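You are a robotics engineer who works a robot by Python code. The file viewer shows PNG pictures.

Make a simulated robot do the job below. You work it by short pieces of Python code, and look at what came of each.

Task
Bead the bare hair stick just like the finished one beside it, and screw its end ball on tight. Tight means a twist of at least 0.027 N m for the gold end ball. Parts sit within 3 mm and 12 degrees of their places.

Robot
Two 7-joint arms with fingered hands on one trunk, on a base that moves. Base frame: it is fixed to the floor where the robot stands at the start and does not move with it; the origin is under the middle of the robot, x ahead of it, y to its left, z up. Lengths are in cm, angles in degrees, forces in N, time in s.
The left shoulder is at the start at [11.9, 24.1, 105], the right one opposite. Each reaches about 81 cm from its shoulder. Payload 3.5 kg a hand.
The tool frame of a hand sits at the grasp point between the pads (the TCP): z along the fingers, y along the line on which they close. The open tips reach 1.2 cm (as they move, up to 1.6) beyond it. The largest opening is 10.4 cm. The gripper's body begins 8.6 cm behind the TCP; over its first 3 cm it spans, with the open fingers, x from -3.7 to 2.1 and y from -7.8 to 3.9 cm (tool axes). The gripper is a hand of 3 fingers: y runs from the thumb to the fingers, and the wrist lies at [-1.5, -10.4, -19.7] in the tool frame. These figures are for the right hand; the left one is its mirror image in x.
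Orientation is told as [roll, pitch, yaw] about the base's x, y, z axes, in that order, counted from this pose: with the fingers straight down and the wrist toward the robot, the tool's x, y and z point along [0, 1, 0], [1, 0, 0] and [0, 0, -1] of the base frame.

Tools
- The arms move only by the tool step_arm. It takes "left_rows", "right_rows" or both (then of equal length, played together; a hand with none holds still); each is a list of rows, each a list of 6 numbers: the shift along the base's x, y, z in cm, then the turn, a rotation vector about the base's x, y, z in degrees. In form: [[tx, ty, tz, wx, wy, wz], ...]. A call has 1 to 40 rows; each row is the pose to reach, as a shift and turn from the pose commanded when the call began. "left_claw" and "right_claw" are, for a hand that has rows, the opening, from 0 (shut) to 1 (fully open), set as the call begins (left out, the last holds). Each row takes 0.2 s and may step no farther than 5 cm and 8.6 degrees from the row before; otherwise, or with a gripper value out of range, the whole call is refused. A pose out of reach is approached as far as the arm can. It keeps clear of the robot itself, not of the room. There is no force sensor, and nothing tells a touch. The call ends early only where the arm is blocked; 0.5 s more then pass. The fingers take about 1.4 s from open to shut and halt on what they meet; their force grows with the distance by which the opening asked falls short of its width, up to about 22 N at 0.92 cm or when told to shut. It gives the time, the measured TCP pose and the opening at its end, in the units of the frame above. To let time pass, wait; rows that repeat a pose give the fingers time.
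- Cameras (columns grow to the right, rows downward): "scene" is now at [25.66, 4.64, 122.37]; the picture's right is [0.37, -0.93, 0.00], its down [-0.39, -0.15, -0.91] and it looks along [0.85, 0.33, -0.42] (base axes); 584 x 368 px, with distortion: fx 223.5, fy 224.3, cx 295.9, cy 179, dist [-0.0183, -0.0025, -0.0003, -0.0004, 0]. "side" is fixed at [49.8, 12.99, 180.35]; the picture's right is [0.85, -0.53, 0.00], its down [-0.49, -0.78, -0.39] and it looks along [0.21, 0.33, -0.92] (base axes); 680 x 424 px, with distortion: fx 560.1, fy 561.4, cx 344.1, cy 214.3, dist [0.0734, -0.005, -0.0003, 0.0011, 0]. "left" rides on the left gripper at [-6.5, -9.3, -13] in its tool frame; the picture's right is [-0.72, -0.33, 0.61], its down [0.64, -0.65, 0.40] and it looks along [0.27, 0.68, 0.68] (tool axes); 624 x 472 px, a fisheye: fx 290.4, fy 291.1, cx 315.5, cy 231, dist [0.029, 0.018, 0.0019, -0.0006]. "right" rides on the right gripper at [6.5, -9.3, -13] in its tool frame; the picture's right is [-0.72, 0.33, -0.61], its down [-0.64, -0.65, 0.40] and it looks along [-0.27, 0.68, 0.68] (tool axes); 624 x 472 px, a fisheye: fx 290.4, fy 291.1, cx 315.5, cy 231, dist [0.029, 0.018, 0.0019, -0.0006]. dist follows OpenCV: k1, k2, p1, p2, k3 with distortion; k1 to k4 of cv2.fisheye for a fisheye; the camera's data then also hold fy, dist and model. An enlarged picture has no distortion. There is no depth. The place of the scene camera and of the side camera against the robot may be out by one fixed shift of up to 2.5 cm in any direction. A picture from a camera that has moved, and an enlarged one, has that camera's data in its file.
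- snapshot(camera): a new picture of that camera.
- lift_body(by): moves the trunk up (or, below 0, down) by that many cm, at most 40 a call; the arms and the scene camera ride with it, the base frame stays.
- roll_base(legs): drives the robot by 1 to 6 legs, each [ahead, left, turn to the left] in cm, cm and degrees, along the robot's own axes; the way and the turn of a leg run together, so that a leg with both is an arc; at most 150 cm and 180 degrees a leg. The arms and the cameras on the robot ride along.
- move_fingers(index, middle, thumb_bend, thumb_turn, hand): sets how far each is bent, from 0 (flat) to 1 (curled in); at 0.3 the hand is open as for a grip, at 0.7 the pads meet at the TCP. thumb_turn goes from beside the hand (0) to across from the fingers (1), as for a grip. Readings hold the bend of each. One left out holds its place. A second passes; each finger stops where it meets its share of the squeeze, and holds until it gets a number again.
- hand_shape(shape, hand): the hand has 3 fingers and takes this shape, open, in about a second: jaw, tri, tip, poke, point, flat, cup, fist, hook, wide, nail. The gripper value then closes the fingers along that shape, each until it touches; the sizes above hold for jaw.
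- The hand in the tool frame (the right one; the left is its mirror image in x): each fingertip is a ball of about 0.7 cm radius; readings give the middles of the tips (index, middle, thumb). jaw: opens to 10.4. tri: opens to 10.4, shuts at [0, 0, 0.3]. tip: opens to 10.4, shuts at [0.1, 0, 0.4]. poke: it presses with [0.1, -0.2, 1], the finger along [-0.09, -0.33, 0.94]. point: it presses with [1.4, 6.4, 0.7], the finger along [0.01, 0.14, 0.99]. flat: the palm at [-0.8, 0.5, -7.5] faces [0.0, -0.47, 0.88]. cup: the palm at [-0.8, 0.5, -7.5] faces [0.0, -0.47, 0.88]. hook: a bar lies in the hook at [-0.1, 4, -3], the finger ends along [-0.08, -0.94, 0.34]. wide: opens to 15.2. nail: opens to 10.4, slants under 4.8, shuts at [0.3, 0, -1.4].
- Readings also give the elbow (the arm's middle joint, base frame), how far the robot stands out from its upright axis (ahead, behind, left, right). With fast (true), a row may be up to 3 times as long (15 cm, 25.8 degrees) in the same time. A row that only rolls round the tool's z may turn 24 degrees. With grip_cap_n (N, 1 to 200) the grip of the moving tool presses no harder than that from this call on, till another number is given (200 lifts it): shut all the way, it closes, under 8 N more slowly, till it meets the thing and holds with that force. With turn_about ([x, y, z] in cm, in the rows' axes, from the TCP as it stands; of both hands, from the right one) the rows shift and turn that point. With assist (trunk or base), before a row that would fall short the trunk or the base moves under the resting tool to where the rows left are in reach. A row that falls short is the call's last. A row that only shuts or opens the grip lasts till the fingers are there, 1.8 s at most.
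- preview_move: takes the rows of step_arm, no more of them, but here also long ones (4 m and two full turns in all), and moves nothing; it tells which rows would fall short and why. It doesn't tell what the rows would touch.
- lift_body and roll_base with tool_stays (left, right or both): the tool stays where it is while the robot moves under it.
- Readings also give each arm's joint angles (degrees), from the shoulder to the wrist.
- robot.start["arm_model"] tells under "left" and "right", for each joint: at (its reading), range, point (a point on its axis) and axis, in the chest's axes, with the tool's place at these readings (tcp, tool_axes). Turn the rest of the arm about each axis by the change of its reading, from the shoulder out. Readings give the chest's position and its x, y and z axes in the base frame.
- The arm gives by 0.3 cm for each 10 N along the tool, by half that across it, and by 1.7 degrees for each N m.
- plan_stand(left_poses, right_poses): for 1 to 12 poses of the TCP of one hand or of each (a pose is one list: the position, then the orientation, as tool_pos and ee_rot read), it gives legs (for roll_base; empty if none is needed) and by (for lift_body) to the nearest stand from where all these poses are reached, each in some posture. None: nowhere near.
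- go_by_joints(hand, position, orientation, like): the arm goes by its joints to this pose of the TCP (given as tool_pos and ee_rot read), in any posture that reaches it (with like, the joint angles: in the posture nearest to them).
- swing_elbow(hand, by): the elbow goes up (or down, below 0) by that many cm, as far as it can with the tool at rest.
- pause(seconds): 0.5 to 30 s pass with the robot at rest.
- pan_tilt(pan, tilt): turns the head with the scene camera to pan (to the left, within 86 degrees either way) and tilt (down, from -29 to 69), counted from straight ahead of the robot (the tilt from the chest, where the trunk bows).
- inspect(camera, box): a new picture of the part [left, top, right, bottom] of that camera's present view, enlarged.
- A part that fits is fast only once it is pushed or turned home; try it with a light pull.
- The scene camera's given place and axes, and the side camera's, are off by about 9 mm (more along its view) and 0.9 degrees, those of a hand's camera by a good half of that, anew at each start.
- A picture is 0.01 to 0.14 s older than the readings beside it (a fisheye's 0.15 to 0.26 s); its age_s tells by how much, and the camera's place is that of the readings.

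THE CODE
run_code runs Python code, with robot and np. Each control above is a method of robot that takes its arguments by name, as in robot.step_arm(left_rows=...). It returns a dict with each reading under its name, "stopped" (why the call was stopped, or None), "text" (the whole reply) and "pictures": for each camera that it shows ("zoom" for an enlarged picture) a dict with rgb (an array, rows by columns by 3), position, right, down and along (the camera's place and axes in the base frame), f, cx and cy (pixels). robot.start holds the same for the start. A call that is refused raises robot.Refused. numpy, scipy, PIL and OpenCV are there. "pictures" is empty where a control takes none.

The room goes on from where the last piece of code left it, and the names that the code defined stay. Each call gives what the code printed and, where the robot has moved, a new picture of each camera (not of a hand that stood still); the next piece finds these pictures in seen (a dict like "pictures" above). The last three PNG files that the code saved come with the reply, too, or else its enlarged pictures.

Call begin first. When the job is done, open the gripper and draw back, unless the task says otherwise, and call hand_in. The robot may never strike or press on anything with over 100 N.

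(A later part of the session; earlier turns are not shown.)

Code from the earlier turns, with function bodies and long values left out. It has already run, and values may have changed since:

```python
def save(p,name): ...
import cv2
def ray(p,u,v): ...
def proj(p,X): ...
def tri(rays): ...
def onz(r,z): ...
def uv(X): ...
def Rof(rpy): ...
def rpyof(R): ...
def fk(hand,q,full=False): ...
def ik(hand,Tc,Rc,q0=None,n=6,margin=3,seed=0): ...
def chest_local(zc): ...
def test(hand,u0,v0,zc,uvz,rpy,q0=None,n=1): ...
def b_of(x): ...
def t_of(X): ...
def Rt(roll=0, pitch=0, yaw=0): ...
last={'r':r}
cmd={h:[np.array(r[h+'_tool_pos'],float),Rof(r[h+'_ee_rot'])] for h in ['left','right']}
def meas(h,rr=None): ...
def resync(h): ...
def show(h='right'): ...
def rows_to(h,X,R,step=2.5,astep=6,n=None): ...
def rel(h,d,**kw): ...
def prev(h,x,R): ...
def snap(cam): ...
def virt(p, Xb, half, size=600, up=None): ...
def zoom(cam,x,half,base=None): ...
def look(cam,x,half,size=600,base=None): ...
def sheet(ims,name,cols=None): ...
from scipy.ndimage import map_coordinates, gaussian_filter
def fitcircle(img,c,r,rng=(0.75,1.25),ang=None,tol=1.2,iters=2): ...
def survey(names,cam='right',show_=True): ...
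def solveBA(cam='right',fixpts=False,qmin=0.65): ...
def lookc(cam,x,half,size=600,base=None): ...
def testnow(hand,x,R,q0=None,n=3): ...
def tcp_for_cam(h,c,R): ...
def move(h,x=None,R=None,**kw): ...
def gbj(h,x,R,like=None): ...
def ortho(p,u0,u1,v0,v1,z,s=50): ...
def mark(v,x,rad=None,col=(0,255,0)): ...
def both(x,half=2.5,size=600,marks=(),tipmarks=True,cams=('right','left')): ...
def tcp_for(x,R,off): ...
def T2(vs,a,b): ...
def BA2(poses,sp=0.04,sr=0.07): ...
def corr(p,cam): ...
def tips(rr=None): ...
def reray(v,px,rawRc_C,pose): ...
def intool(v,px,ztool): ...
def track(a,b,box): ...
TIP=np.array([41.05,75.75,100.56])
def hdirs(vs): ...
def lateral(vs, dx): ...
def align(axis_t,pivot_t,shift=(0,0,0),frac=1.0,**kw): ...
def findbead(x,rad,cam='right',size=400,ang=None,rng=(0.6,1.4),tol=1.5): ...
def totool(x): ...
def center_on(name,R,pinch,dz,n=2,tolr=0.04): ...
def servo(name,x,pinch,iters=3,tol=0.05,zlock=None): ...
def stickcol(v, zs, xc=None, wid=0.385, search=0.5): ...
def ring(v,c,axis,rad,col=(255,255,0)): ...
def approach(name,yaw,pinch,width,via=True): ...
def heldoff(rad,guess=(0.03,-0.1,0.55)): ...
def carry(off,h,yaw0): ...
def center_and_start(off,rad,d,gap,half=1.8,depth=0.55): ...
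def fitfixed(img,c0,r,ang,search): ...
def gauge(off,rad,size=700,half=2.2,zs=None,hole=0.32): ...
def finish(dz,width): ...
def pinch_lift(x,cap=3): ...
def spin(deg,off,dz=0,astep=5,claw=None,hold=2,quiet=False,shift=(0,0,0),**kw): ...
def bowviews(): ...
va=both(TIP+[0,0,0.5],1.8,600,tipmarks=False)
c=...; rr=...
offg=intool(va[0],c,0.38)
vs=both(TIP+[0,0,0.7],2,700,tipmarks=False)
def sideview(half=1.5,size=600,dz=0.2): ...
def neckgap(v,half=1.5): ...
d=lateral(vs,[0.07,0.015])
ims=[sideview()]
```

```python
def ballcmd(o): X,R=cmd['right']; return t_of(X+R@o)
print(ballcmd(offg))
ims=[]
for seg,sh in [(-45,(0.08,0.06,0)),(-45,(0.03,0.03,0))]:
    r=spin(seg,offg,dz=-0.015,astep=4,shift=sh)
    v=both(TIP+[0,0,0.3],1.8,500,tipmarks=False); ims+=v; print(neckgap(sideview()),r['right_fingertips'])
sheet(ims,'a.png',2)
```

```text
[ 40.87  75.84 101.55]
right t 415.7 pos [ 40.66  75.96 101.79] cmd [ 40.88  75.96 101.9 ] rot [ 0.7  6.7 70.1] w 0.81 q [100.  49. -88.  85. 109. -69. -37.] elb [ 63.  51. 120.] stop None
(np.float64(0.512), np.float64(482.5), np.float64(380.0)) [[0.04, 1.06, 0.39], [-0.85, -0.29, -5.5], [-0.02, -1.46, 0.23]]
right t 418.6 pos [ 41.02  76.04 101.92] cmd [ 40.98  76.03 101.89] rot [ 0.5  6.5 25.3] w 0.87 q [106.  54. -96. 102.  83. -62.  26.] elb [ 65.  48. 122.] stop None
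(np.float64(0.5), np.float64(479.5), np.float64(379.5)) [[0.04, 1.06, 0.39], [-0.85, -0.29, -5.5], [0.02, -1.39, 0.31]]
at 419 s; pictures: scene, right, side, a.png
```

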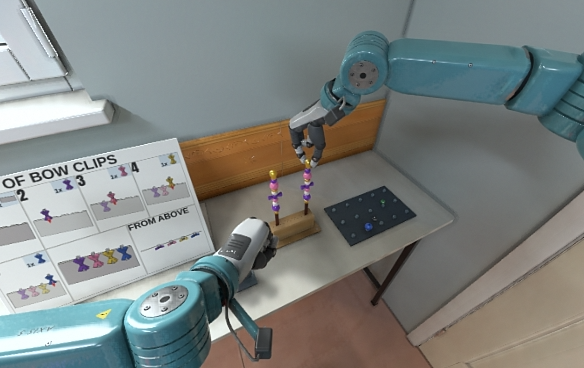

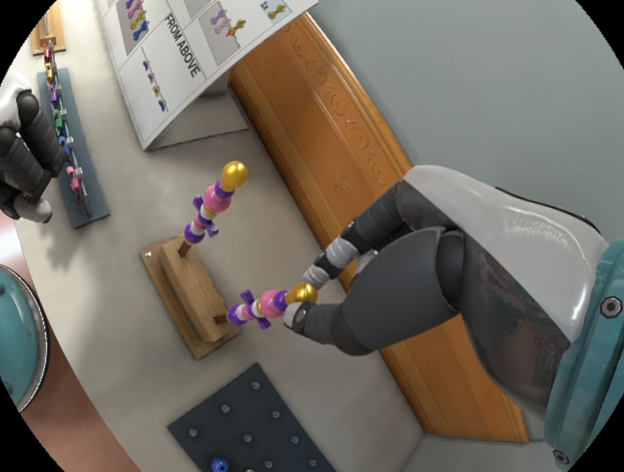

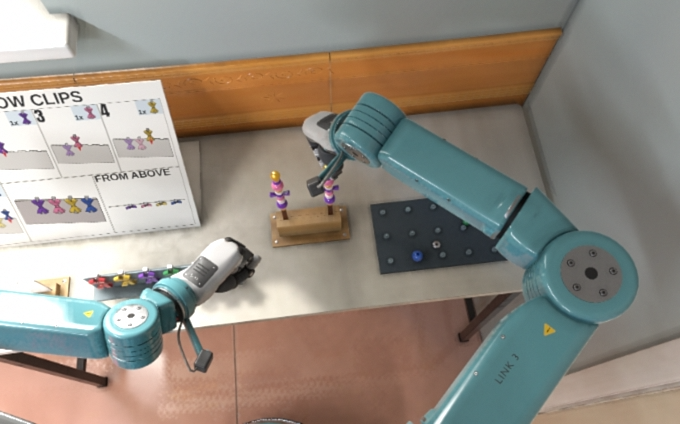

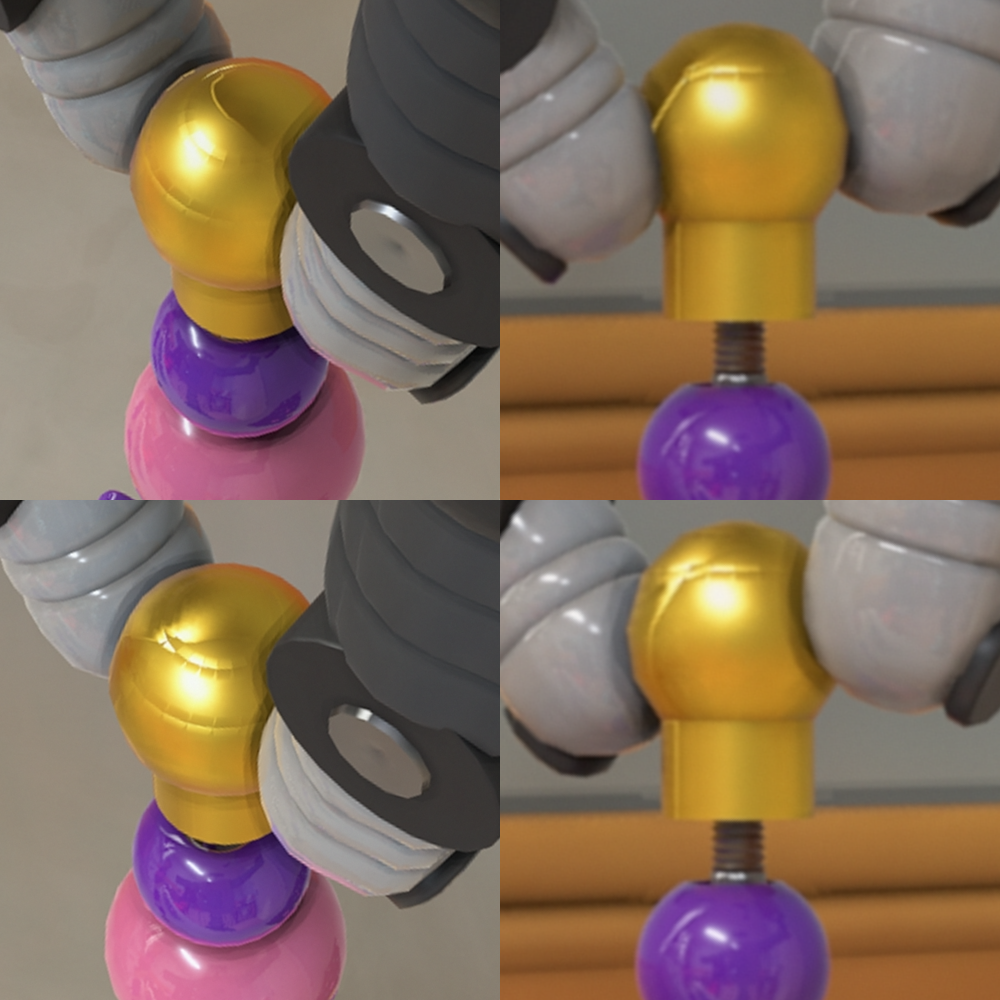

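```python
def gap2():
    v=lookc('left',TIP+[0,0,-0.3],1.0,600); im=v['rgb'].astype(float)
    hsv=cv2.cvtColor(v['rgb'],cv2.COLOR_RGB2HSV).astype(float)
    pur=(hsv[...,0]>120)&(hsv[...,0]<160)&(hsv[...,1]>110)
    yy,xx=np.nonzero(pur); 
    return v
ims=[]; gs=[gap2()]
for seg,sh in [(-45,(0.06,-0.05,0)),(-45,(0.02,-0.02,0))]:
    r=spin(seg,offg,dz=-0.015,astep=4,shift=sh)
    v=both(TIP+[0,0,0.3],1.8,500,tipmarks=False); ims+=v; print(neckgap(sideview()),r['right_fingertips']); gs.append(gap2())
sheet(ims,'a.png',2); sheet(gs,'b.png')
```

```text
right t 421.5 pos [ 41.16  75.83 101.87] cmd [ 41.11  75.95 101.87] rot [  0.8   6.4 -20.1] w 0.86 q [109.  47. -99. 107.  67. -81.  83.] elb [ 62.  51. 123.] stop None
(np.float64(0.51), np.float64(487.5), np.float64(385.5)) [[0.04, 1.06, 0.39], [-0.85, -0.29, -5.5], [0.02, -1.39, 0.31]]
right t 424.4 pos [ 41.04  75.81 101.85] cmd [ 41.16  75.86 101.86] rot [  0.6   6.8 -64.8] w 0.9 q [ 109.   35. -100.   97.   74. -102.  123.] elb [ 57.  55. 124.] stop None
(np.float64(0.542), np.float64(500.5), np.float64(392.0)) [[0.04, 1.06, 0.39], [-0.85, -0.29, -5.5], [0.02, -1.39, 0.31]]
at 424 s; pictures: scene, right, side, a.png, b.png
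```

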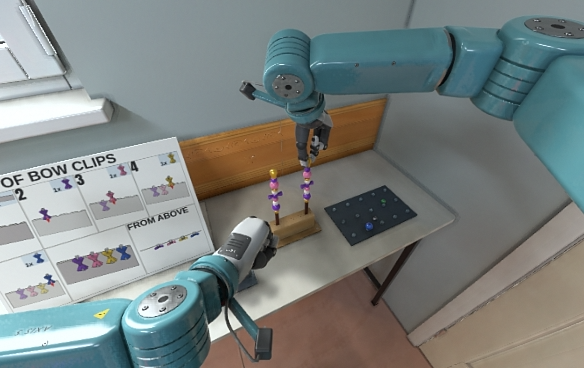

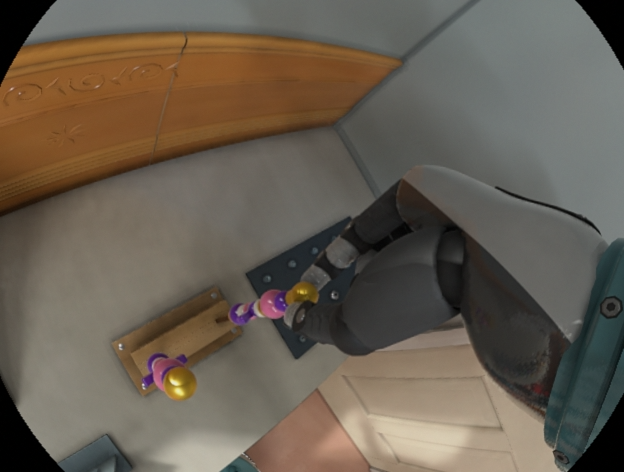

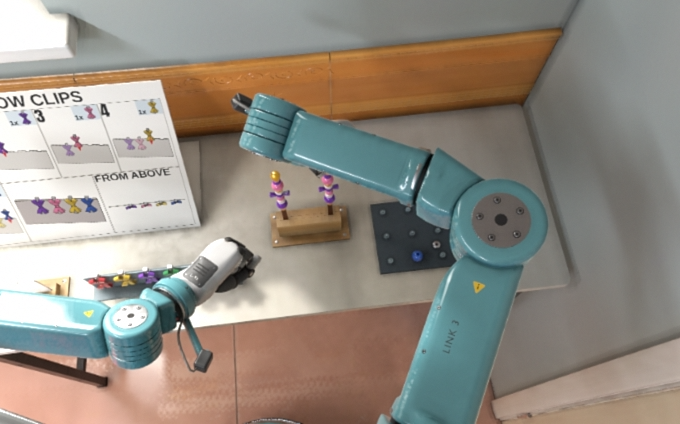

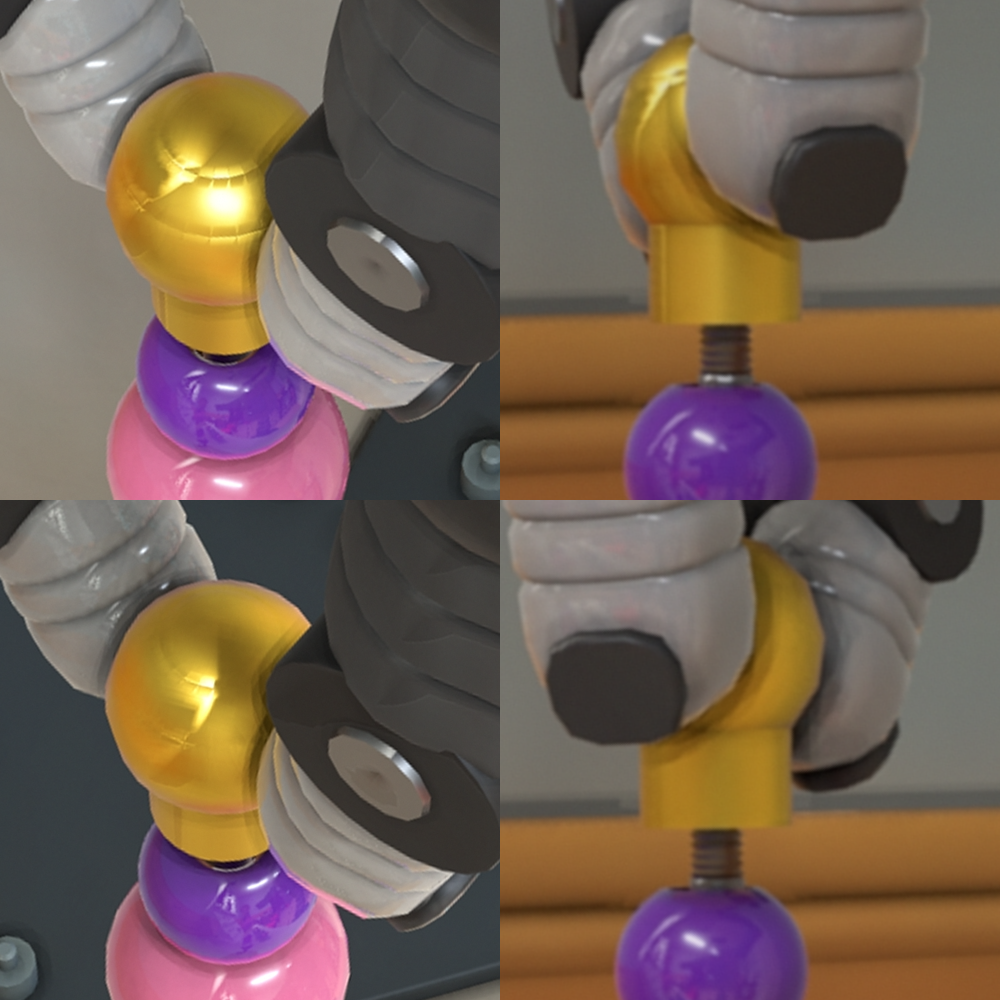

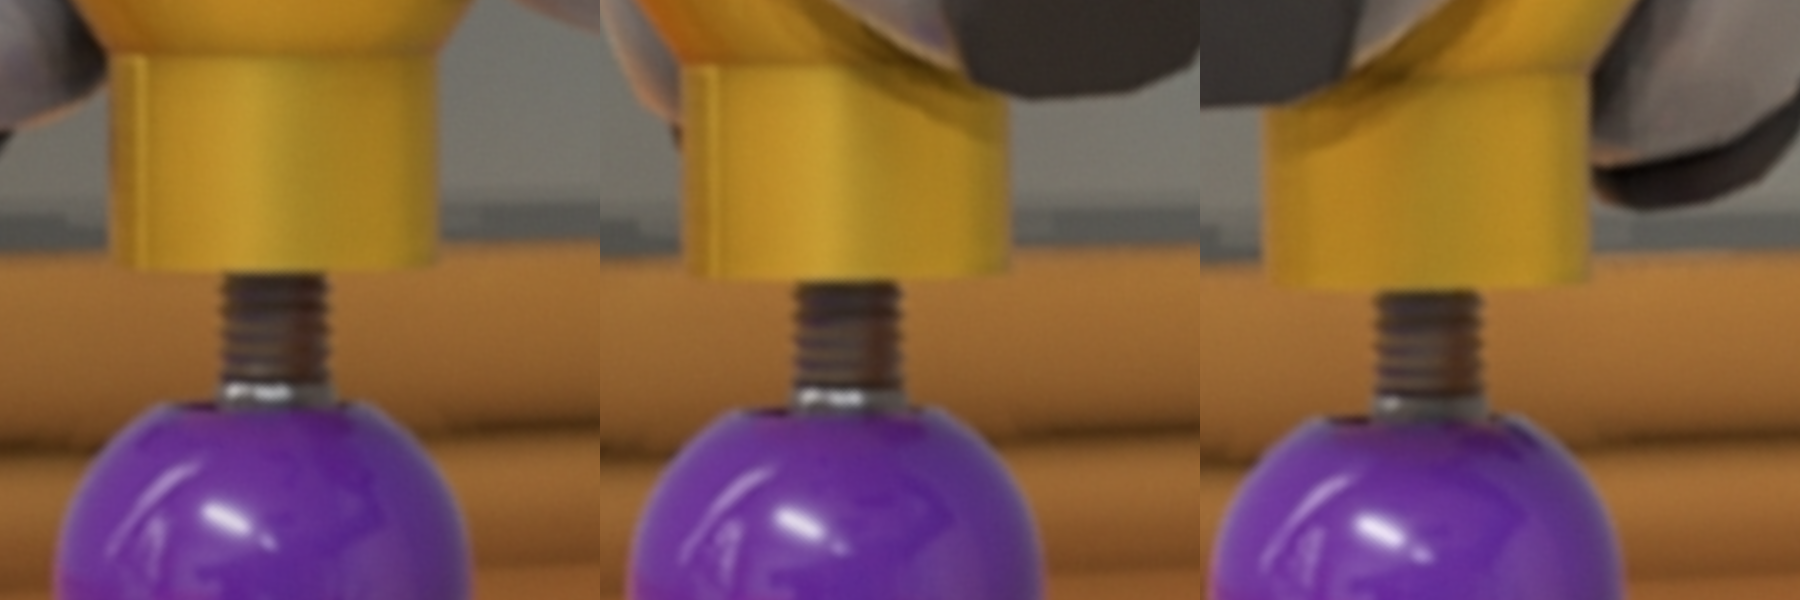

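```python
v0=lookc('left',[41,75.7,93],10,700)
r=move('right',claw=3.0/10.4,hold=5)
v1=lookc('left',[41,75.7,93],10,700); g=gap2()
sheet([v0,v1],'a.png')
xb=np.array([TIP[0],TIP[1],101.6])
fb=findbead(xb,0.796,ang=np.r_[np.arange(140,360,3),np.arange(0,30,3)]); print(fb['x'],fb['q'],totool(fb['x']),ballcmd(offg))
sheet([g,fb['v']],'b.png')
```

```text
right t 426.8 pos [ 40.94  75.82 101.67] cmd [ 41.16  75.86 101.86] rot [  0.6   6.8 -64.7] w 2.75 q [ 109.   35. -100.   97.   74. -102.  123.] elb [ 57.  55. 124.] stop None
[ 41.09  75.79 101.78] 0.8571428571428571 [-0.05 -0.08  0.09] [ 41.06  75.86 101.49]
at 427 s; pictures: scene, right, side, a.png, b.png
```

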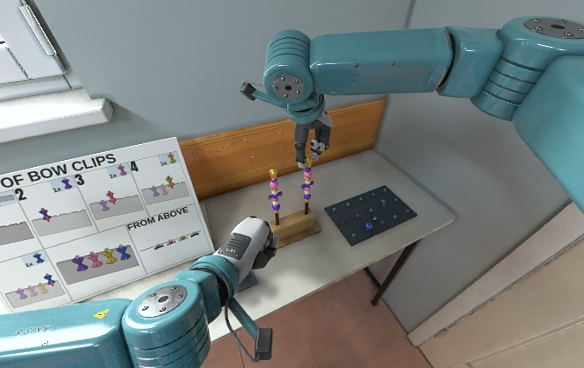

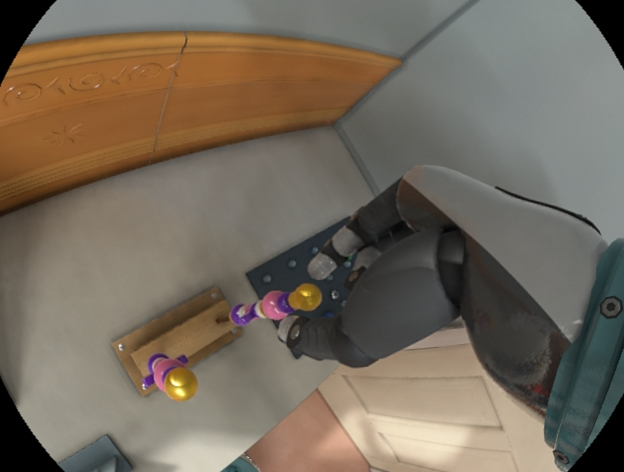

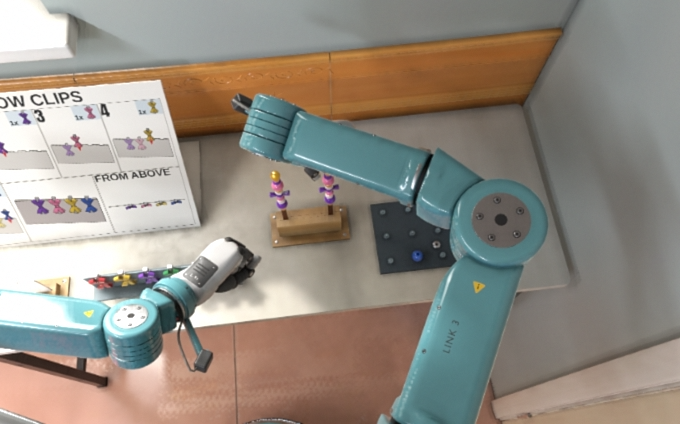

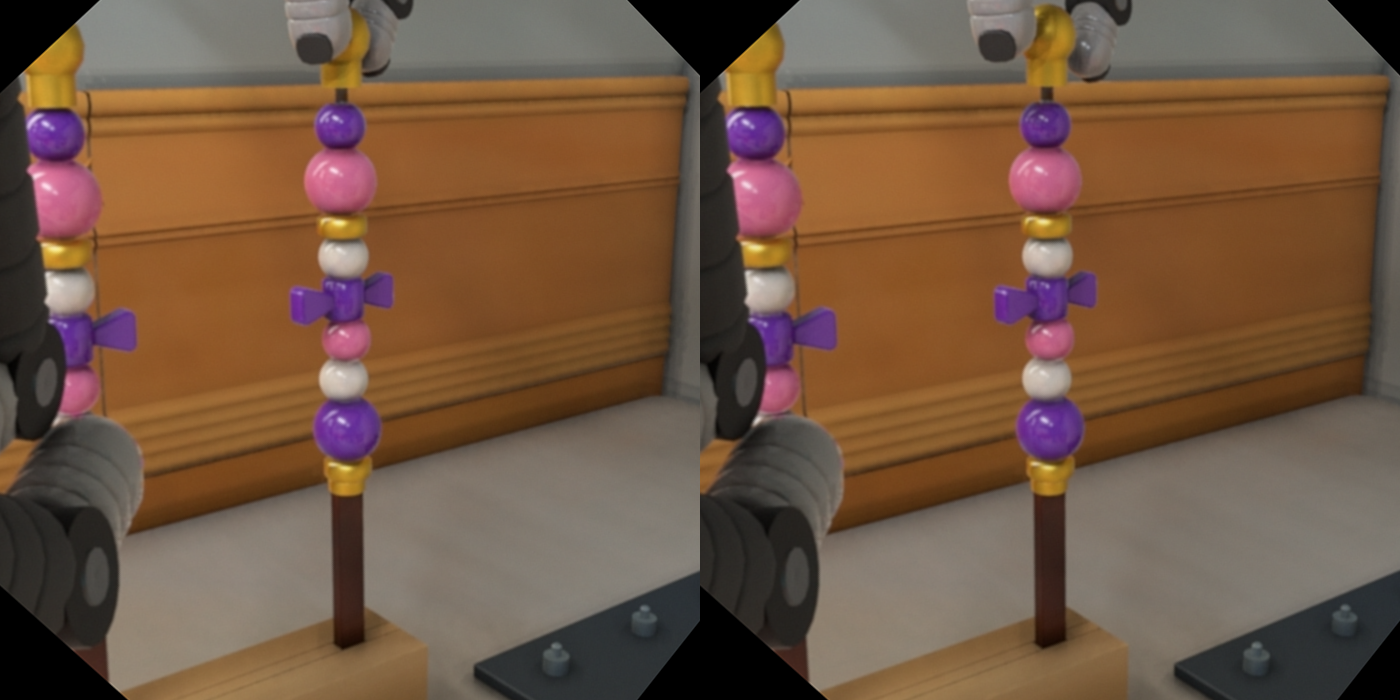

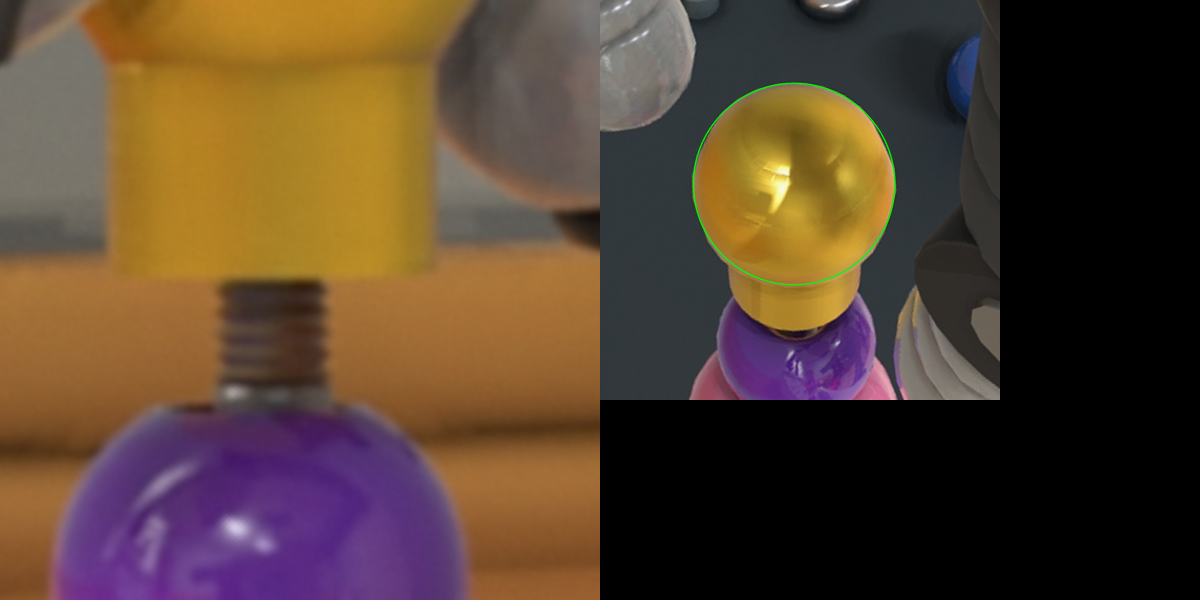

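```python
ZB=101.75; PG=np.array([0.03,-0.12,0.33])
def ballxy(zb):
    xb=np.array([TIP[0],TIP[1],zb]); v=lookc('right',xb,1.6,400)
    r0=0.79*v['f']/np.linalg.norm(b_of(xb)-v['position'])
    c,rr,q=fitfixed(v['rgb'],(199.5,199.5),r0,np.r_[np.arange(150,360,2),np.arange(0,10,2)],40)
    cv2.circle(v['rgb'],(int(c[0]*16),int(c[1]*16)),int(rr*16),(0,255,0),1,cv2.LINE_AA,4)
    return t_of(onz(ray(v,*c),zb)),v
r=move('right',tcp_for([41.09,75.79,ZB],Rt(yaw=-60),PG),Rt(yaw=-60),astep=3,hold=1)
def arc(y0,y1,fun,astep=6,hold=1,**kw):
    X0,R0_=cmd['right']; n=int(np.ceil(abs(y1-y0)/astep)); rows=[]
    for k in range(1,n+1):
        y=y0+(y1-y0)*k/n; R=Rt(yaw=y); X=b_of(tcp_for(fun(y),R,PG))
        rows.append([float(v) for v in np.r_[X-X0,0,0,y-y0]])
    rr=robot.step_arm(right_rows=rows+[rows[-1]]*hold,**kw); last['r']=rr; cmd['right']=[X,R]
    if rr['stopped'] or any('out of reach' in k for k in rr):
        print('PROBLEM',rr['text']); resync('right'); rr['stopped']=rr['stopped'] or 'short'
    return rr
f0=lambda y: np.array([41.0,75.8,ZB])
r=arc(-60,115,f0,astep=7); show()
tab=[];ims=[]; y=115
for y1 in [115,85,55,25,-5,-35,-60]:
    if y1!=y: r=arc(y,y1,f0,astep=5,hold=0); y=y1
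    p,v=ballxy(ZB); tab.append((y,p)); ims.append(cv2.resize(v['rgb'],(250,250))); print(y,p)
sheet(ims,'a.png')
```

```text
right t 427.9 pos [ 41.08  75.83 102.1 ] cmd [ 41.21  75.82 102.08] rot [  0.    0.1 -60.1] w 2.75 q [ 110.   34. -102.  100.   69. -104.  123.] elb [ 57.  55. 124.] stop None
right t 433.6 pos [ 40.79  75.73 102.02] cmd [ 40.88  75.78 102.08] rot [  0.   -0.1 115. ] w 2.75 q [100.  36. -90.  59. 128. -93. -90.] elb [ 58.  55. 121.] stop None
115 [ 41.02  75.95 101.75]
85 [ 41.02  75.88 101.75]
55 [ 41.    75.94 101.75]
25 [ 41.01  75.82 101.75]
-5 [ 41.05  75.94 101.75]
-35 [ 41.16  75.71 101.75]
-60 [ 41.18  75.77 101.75]
at 444 s; pictures: scene, right, side, a.png
```

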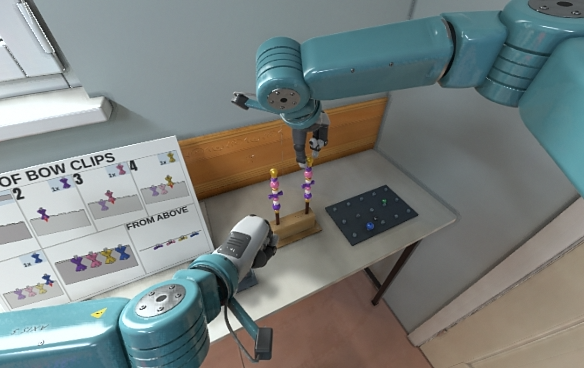

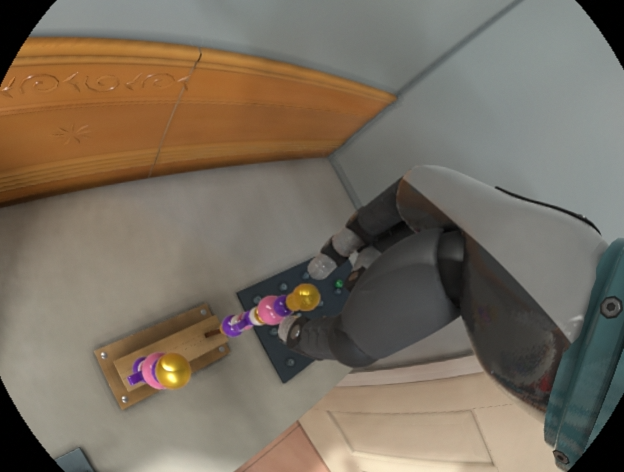

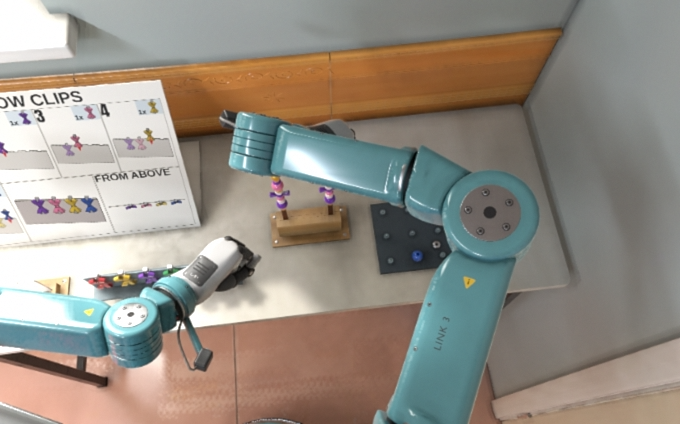

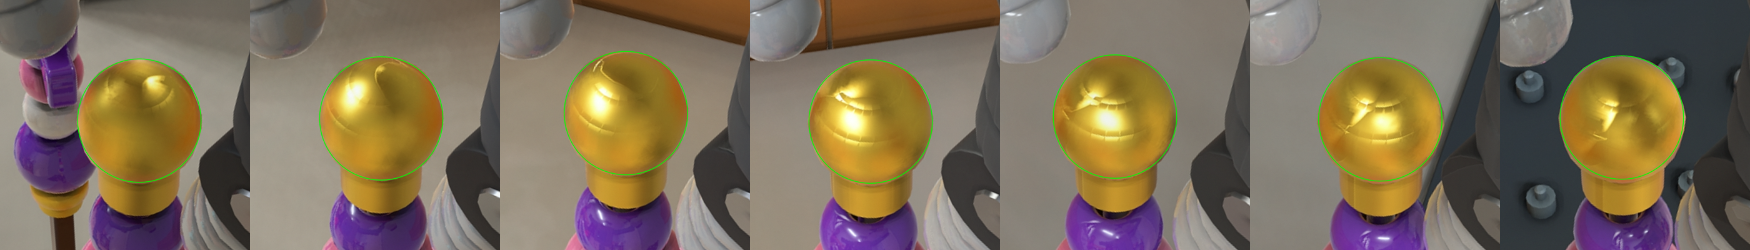

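```python
def fpath(y): return np.array([np.interp(y,[-60,-35,0,40,115],[41.18,41.15,41.05,41.01,41.02]),np.interp(y,[-60,-35,0,40,115],[75.75,75.76,75.86,75.9,75.92]),ZB])
def gapm():
    v=lookc('left',TIP+[0,0,-0.4],1.0,600); im=v['rgb']; hsv=cv2.cvtColor(im,cv2.COLOR_RGB2HSV).astype(float)
    pur=cv2.morphologyEx(((hsv[...,0]>120)&(hsv[...,0]<160)&(hsv[...,1]>110)&(hsv[...,2]>70)).astype(np.uint8),cv2.MORPH_OPEN,np.ones((7,7)))
    wd=pur.sum(1); ytop=np.argmax(wd>230)   # row where the bead is 0.77 cm wide
    cx=int(np.nonzero(pur[min(599,ytop+60)])[0].mean())
    col=gaussian_filter(im[:,cx-15:cx+15,1].astype(float).mean(1),1.5); g=np.gradient(col)
    yb=150+np.argmin(g[150:ytop+5])
    return (ytop-yb)/300,cx,v
yaw_now=-60; turned=180; log=[]
def stroke(cap=4,y0=105,y1=-55,pics=None):
    global yaw_now,turned
    r=arc(yaw_now,y0,fpath,astep=8,hold=1); yaw_now=y0
    if r['stopped']: return False
    p,v=ballxy(ZB); e=p-fpath(y0)
    if np.linalg.norm(e)>0.45: print('ball off',e); return False
    fs=lambda y: fpath(y)+e*0.7*np.clip((y-y0+60)/60,0,1)
    move('right',tcp_for(fs(y0),Rt(yaw=y0),PG),Rt(yaw=y0),quiet=True)
    r=move('right',claw=0,grip_cap_n=cap,hold=1,quiet=True); w=r['right_gripper_width']
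    r=arc(y0,y1,fs,astep=5,hold=1); yaw_now=y1; turned+=y0-y1
    ft=r['right_fingertips']; g1,cx1,v1=gapm()
    if r['stopped']: return False
    r=move('right',claw=3.0/10.4,hold=2,quiet=True)
    g2,cx2,v2=gapm(); log.append((turned,g2))
    print('turned',turned,'e',e[:2],'w',w,'gap held %.3f free %.3f'%(g1,g2),'side shift %.2f'%((cx1-cx2)/300),ft[0],ft[2],'t',r['t'])
    if pics is not None: pics.append(cv2.resize(v2['rgb'],(400,400),interpolation=cv2.INTER_AREA))
    return True
g,cx,v=gapm(); print(g); pics=[cv2.resize(v['rgb'],(400,400),interpolation=cv2.INTER_AREA)]
for i in range(2):
    if not stroke(pics=pics): break
sheet(pics,'a.png')
```

```text
0.53
turned 340 e [-0.08 -0.19] w 0.9 gap held 0.490 free 0.507 side shift -0.01 [0.15, 1.11, 0.52] [0.04, -1.61, 0.33] t 460.4
turned 500 e [ 0.22 -0.26] w 1.0 gap held 0.453 free 0.467 side shift -0.04 [0.0, 1.36, 0.4] [0.07, -1.26, 0.21] t 476.1
at 476 s; pictures: scene, right, side, a.png
```

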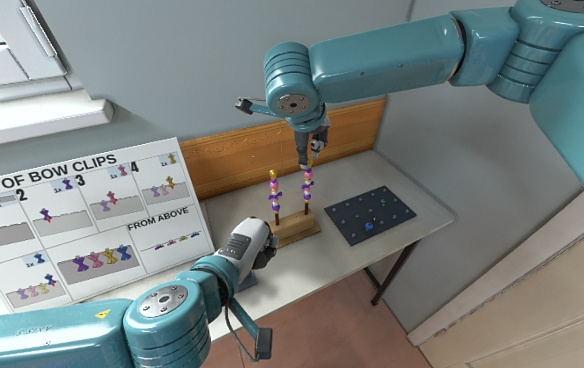

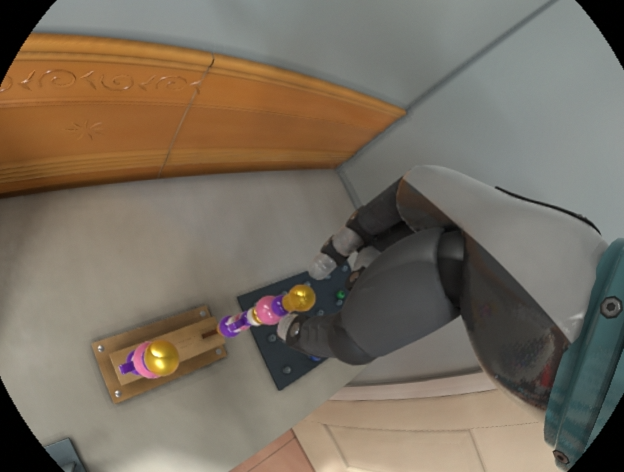

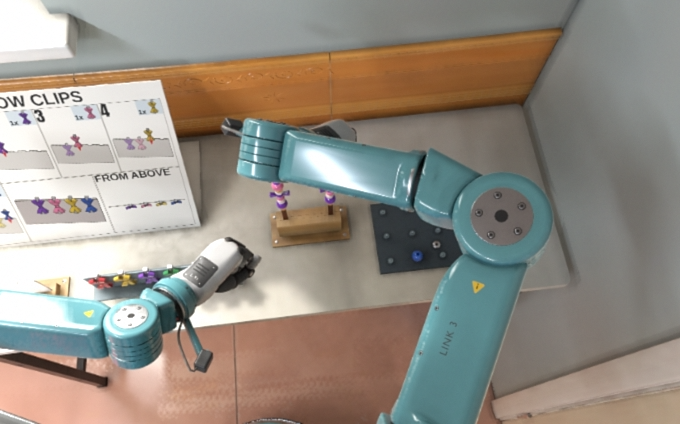

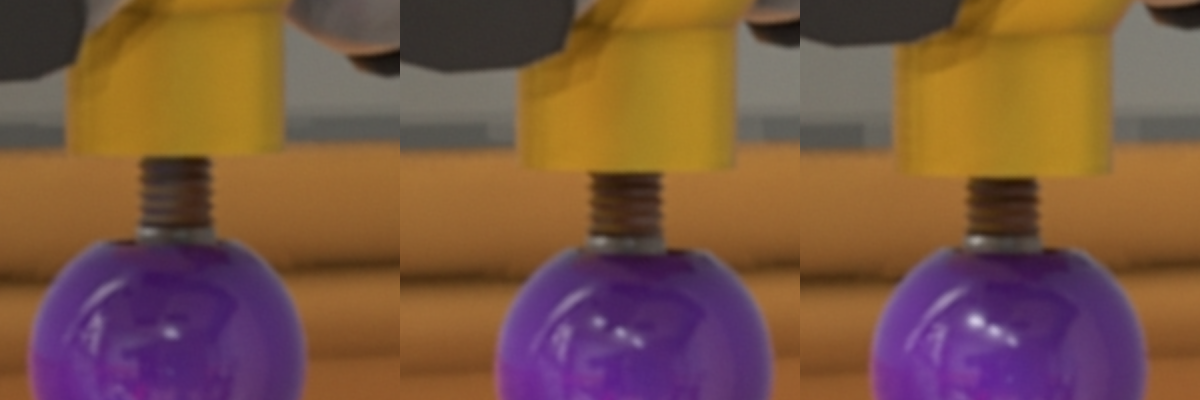

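```python
def fpath(y): return np.array([np.interp(y,[-60,-35,0,40,115],[41.16,41.14,41.05,41.02,41.03]),np.interp(y,[-60,-35,0,40,115],[75.72,75.73,75.81,75.84,75.82]),ZB])
pics=[]
for i in range(4):
    ZB=101.70-(0.53-log[-1][1])
    if not stroke(pics=pics): break
sheet(pics,'a.png')
```

```text
turned 660 e [0.   0.04] w 1.05 gap held 0.430 free 0.440 side shift 0.01 [0.07, 1.33, 0.42] [0.16, -1.43, 0.3] t 491.1
turned 820 e [0.21 0.06] w 0.53 gap held 0.433 free 0.410 side shift -0.06 [0.06, 1.0, 0.5] [0.1, -1.49, 0.34] t 506.4
turned 980 e [ 0.04 -0.04] w 0.67 gap held 0.360 free 0.377 side shift -0.01 [0.11, 0.95, 0.52] [0.13, -1.56, 0.33] t 521.4
turned 1140 e [-0.09 -0.07] w 0.8 gap held 0.367 free 0.380 side shift 0.01 [0.1, 1.15, 0.5] [0.05, -1.54, 0.45] t 536.6
at 537 s; pictures: scene, right, side, a.png
```

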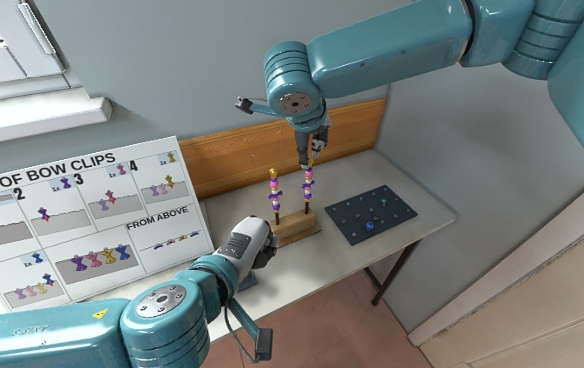

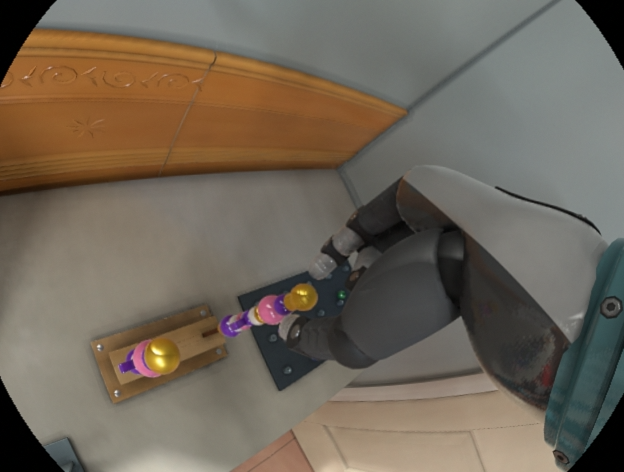

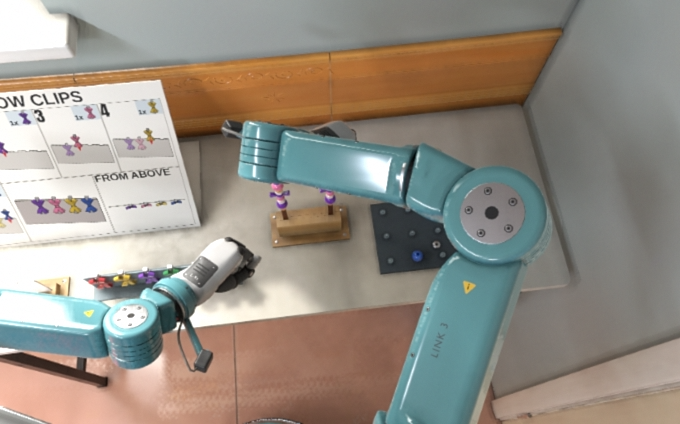

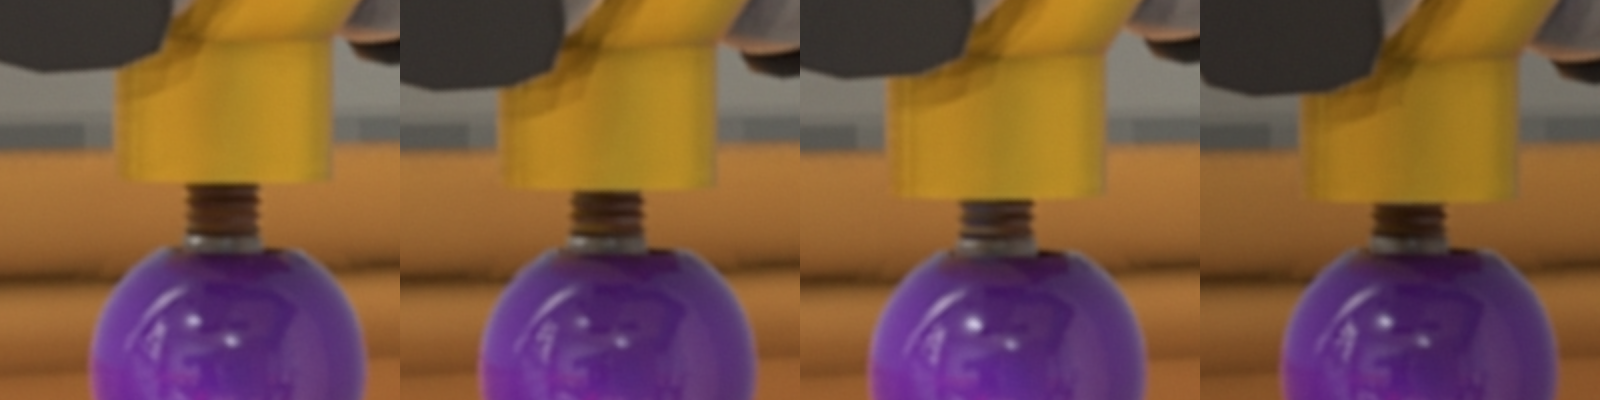

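```python
pics=[]; ZB=101.52
for i in range(3):
    if not stroke(pics=pics): break
    ZB-=0.03
pics.append(cv2.resize(lookc('left',[32.55,75.55,100.1],1.0,600)['rgb'],(400,400),interpolation=cv2.INTER_AREA))
sheet(pics,'a.png')
```

```text
turned 1300 e [-0.06  0.03] w 0.83 gap held 0.340 free 0.340 side shift -0.03 [0.03, 1.07, 0.56] [0.03, -1.49, 0.42] t 552.3
turned 1460 e [ 0.12 -0.01] w 0.79 gap held 0.300 free 0.323 side shift 0.12 [0.06, 1.11, 0.31] [-0.14, -1.5, 0.31] t 567.5
turned 1620 e [ 0.17 -0.08] w 0.95 gap held 0.737 free 0.310 side shift -0.71 [0.13, 0.85, 0.38] [-0.22, -0.48, 0.09] t 582.4
at 582 s; pictures: scene, side, a.png
```

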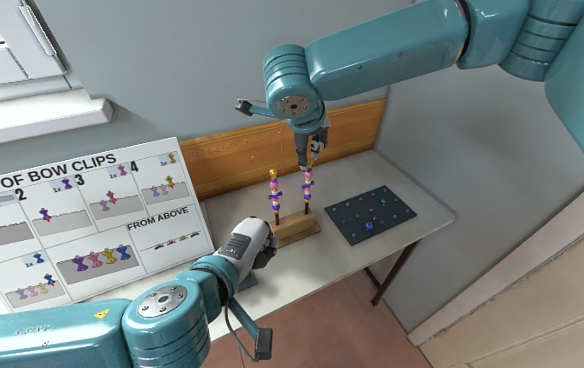

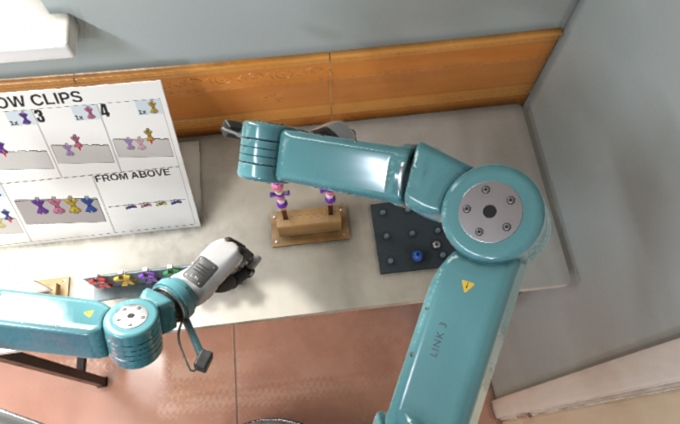

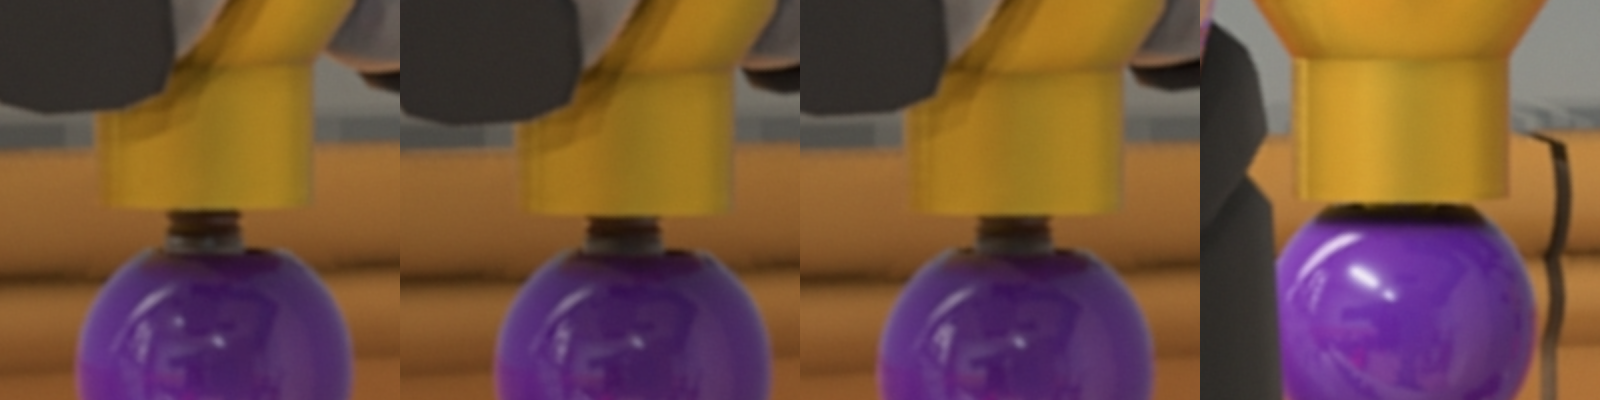

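```python
show()
r=arc(yaw_now,40,fpath,astep=8,hold=1); yaw_now=40
sheet([lookc('left',[41,75.7,93],10.5,800),lookc('right',[41,75.8,98],5,800)],'a.png')
z=robot.inspect(camera='scene',box=[255,160,325,225])['pictures']['zoom']; save(z,'b.png')
print(ballxy(101.5)[0])
```

```text
right t 582.4 pos [ 41.11  75.8  101.77] cmd [ 41.27  75.77 101.79] rot [  0.   0. -55.] w 3.13 q [ 123.   32. -120.  103.   76.  -90.  123.] elb [ 56.  54. 129.] stop None
[ 41.1   75.79 101.5 ]
at 585 s; pictures: scene, right, side, a.png, b.png
```

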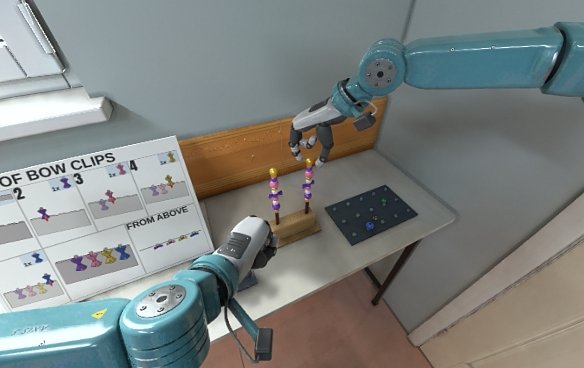

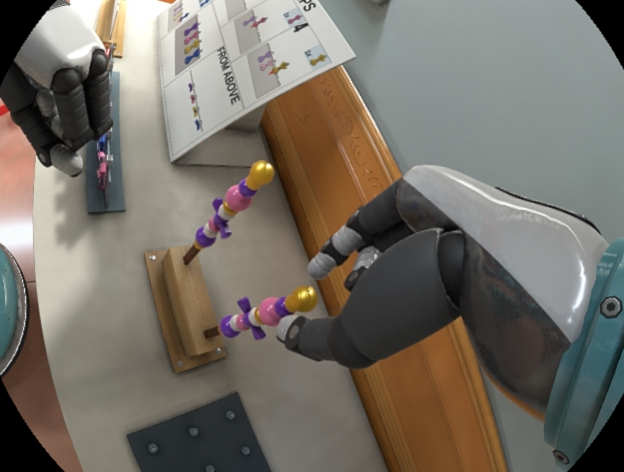

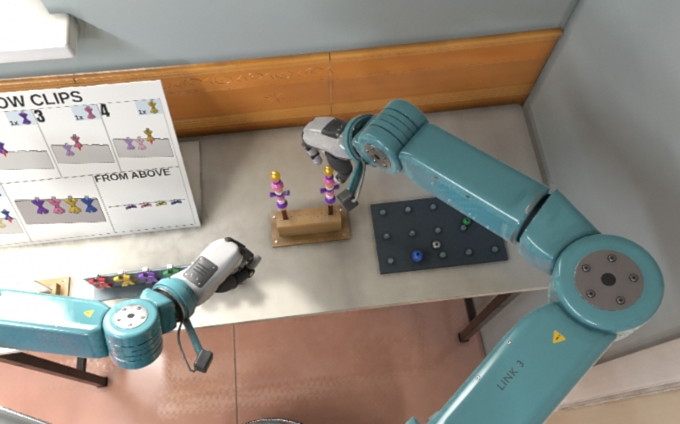

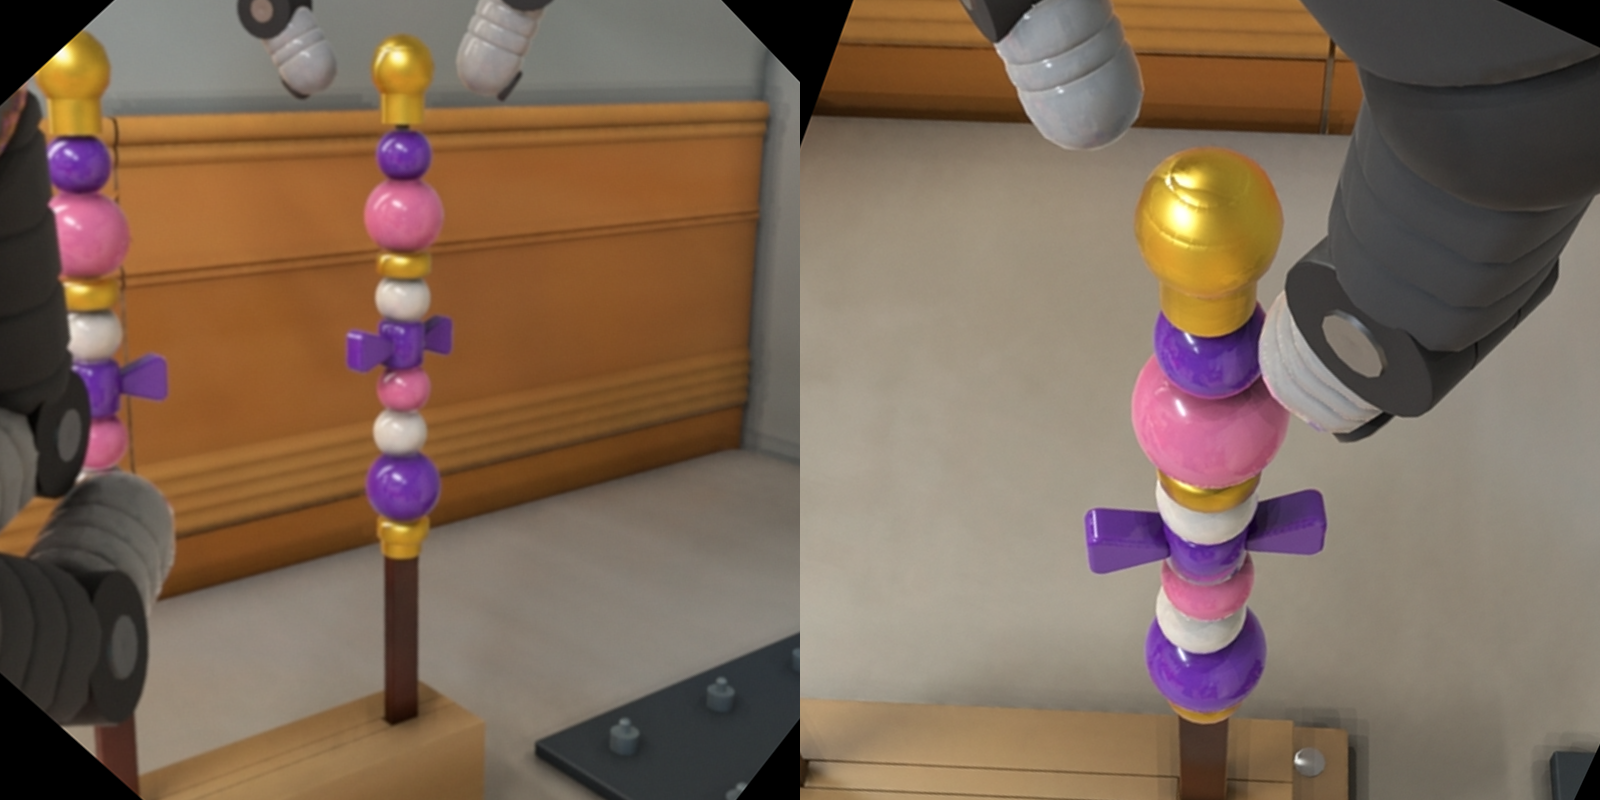

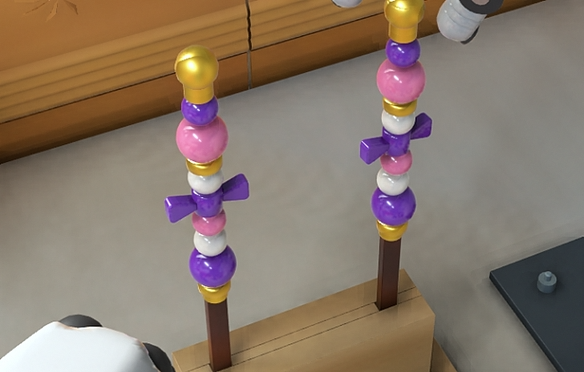

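```python
ZB=101.47
b0=lookc('right',[41.1,75.79,ZB-0.2],1.2,800)
l0=lookc('left',[41.05,75.75,100.8],1.8,800)
sheet([b0,l0],'a.png')
r=rel('right',[0,0,4],step=1.5,quiet=True)
r=robot.hand_shape(shape='tri',hand='right'); last['r']=r
r=move('right',claw=3.0/10.4,hold=3); print(r['right_fingertips'])
```

```text
right t 589.6 pos [ 40.79  75.97 105.67] cmd [ 40.97  75.95 105.76] rot [-0.1  0.1 40. ] w 3.07 q [ 125.   55. -115.  102.  102.  -48.    3.] elb [ 65.  46. 127.] stop None
[[0.77, 2.15, 0.4], [-0.91, 2.19, 0.35], [0.03, -2.22, 0.32]]
at 590 s; pictures: scene, right, side, a.png
```

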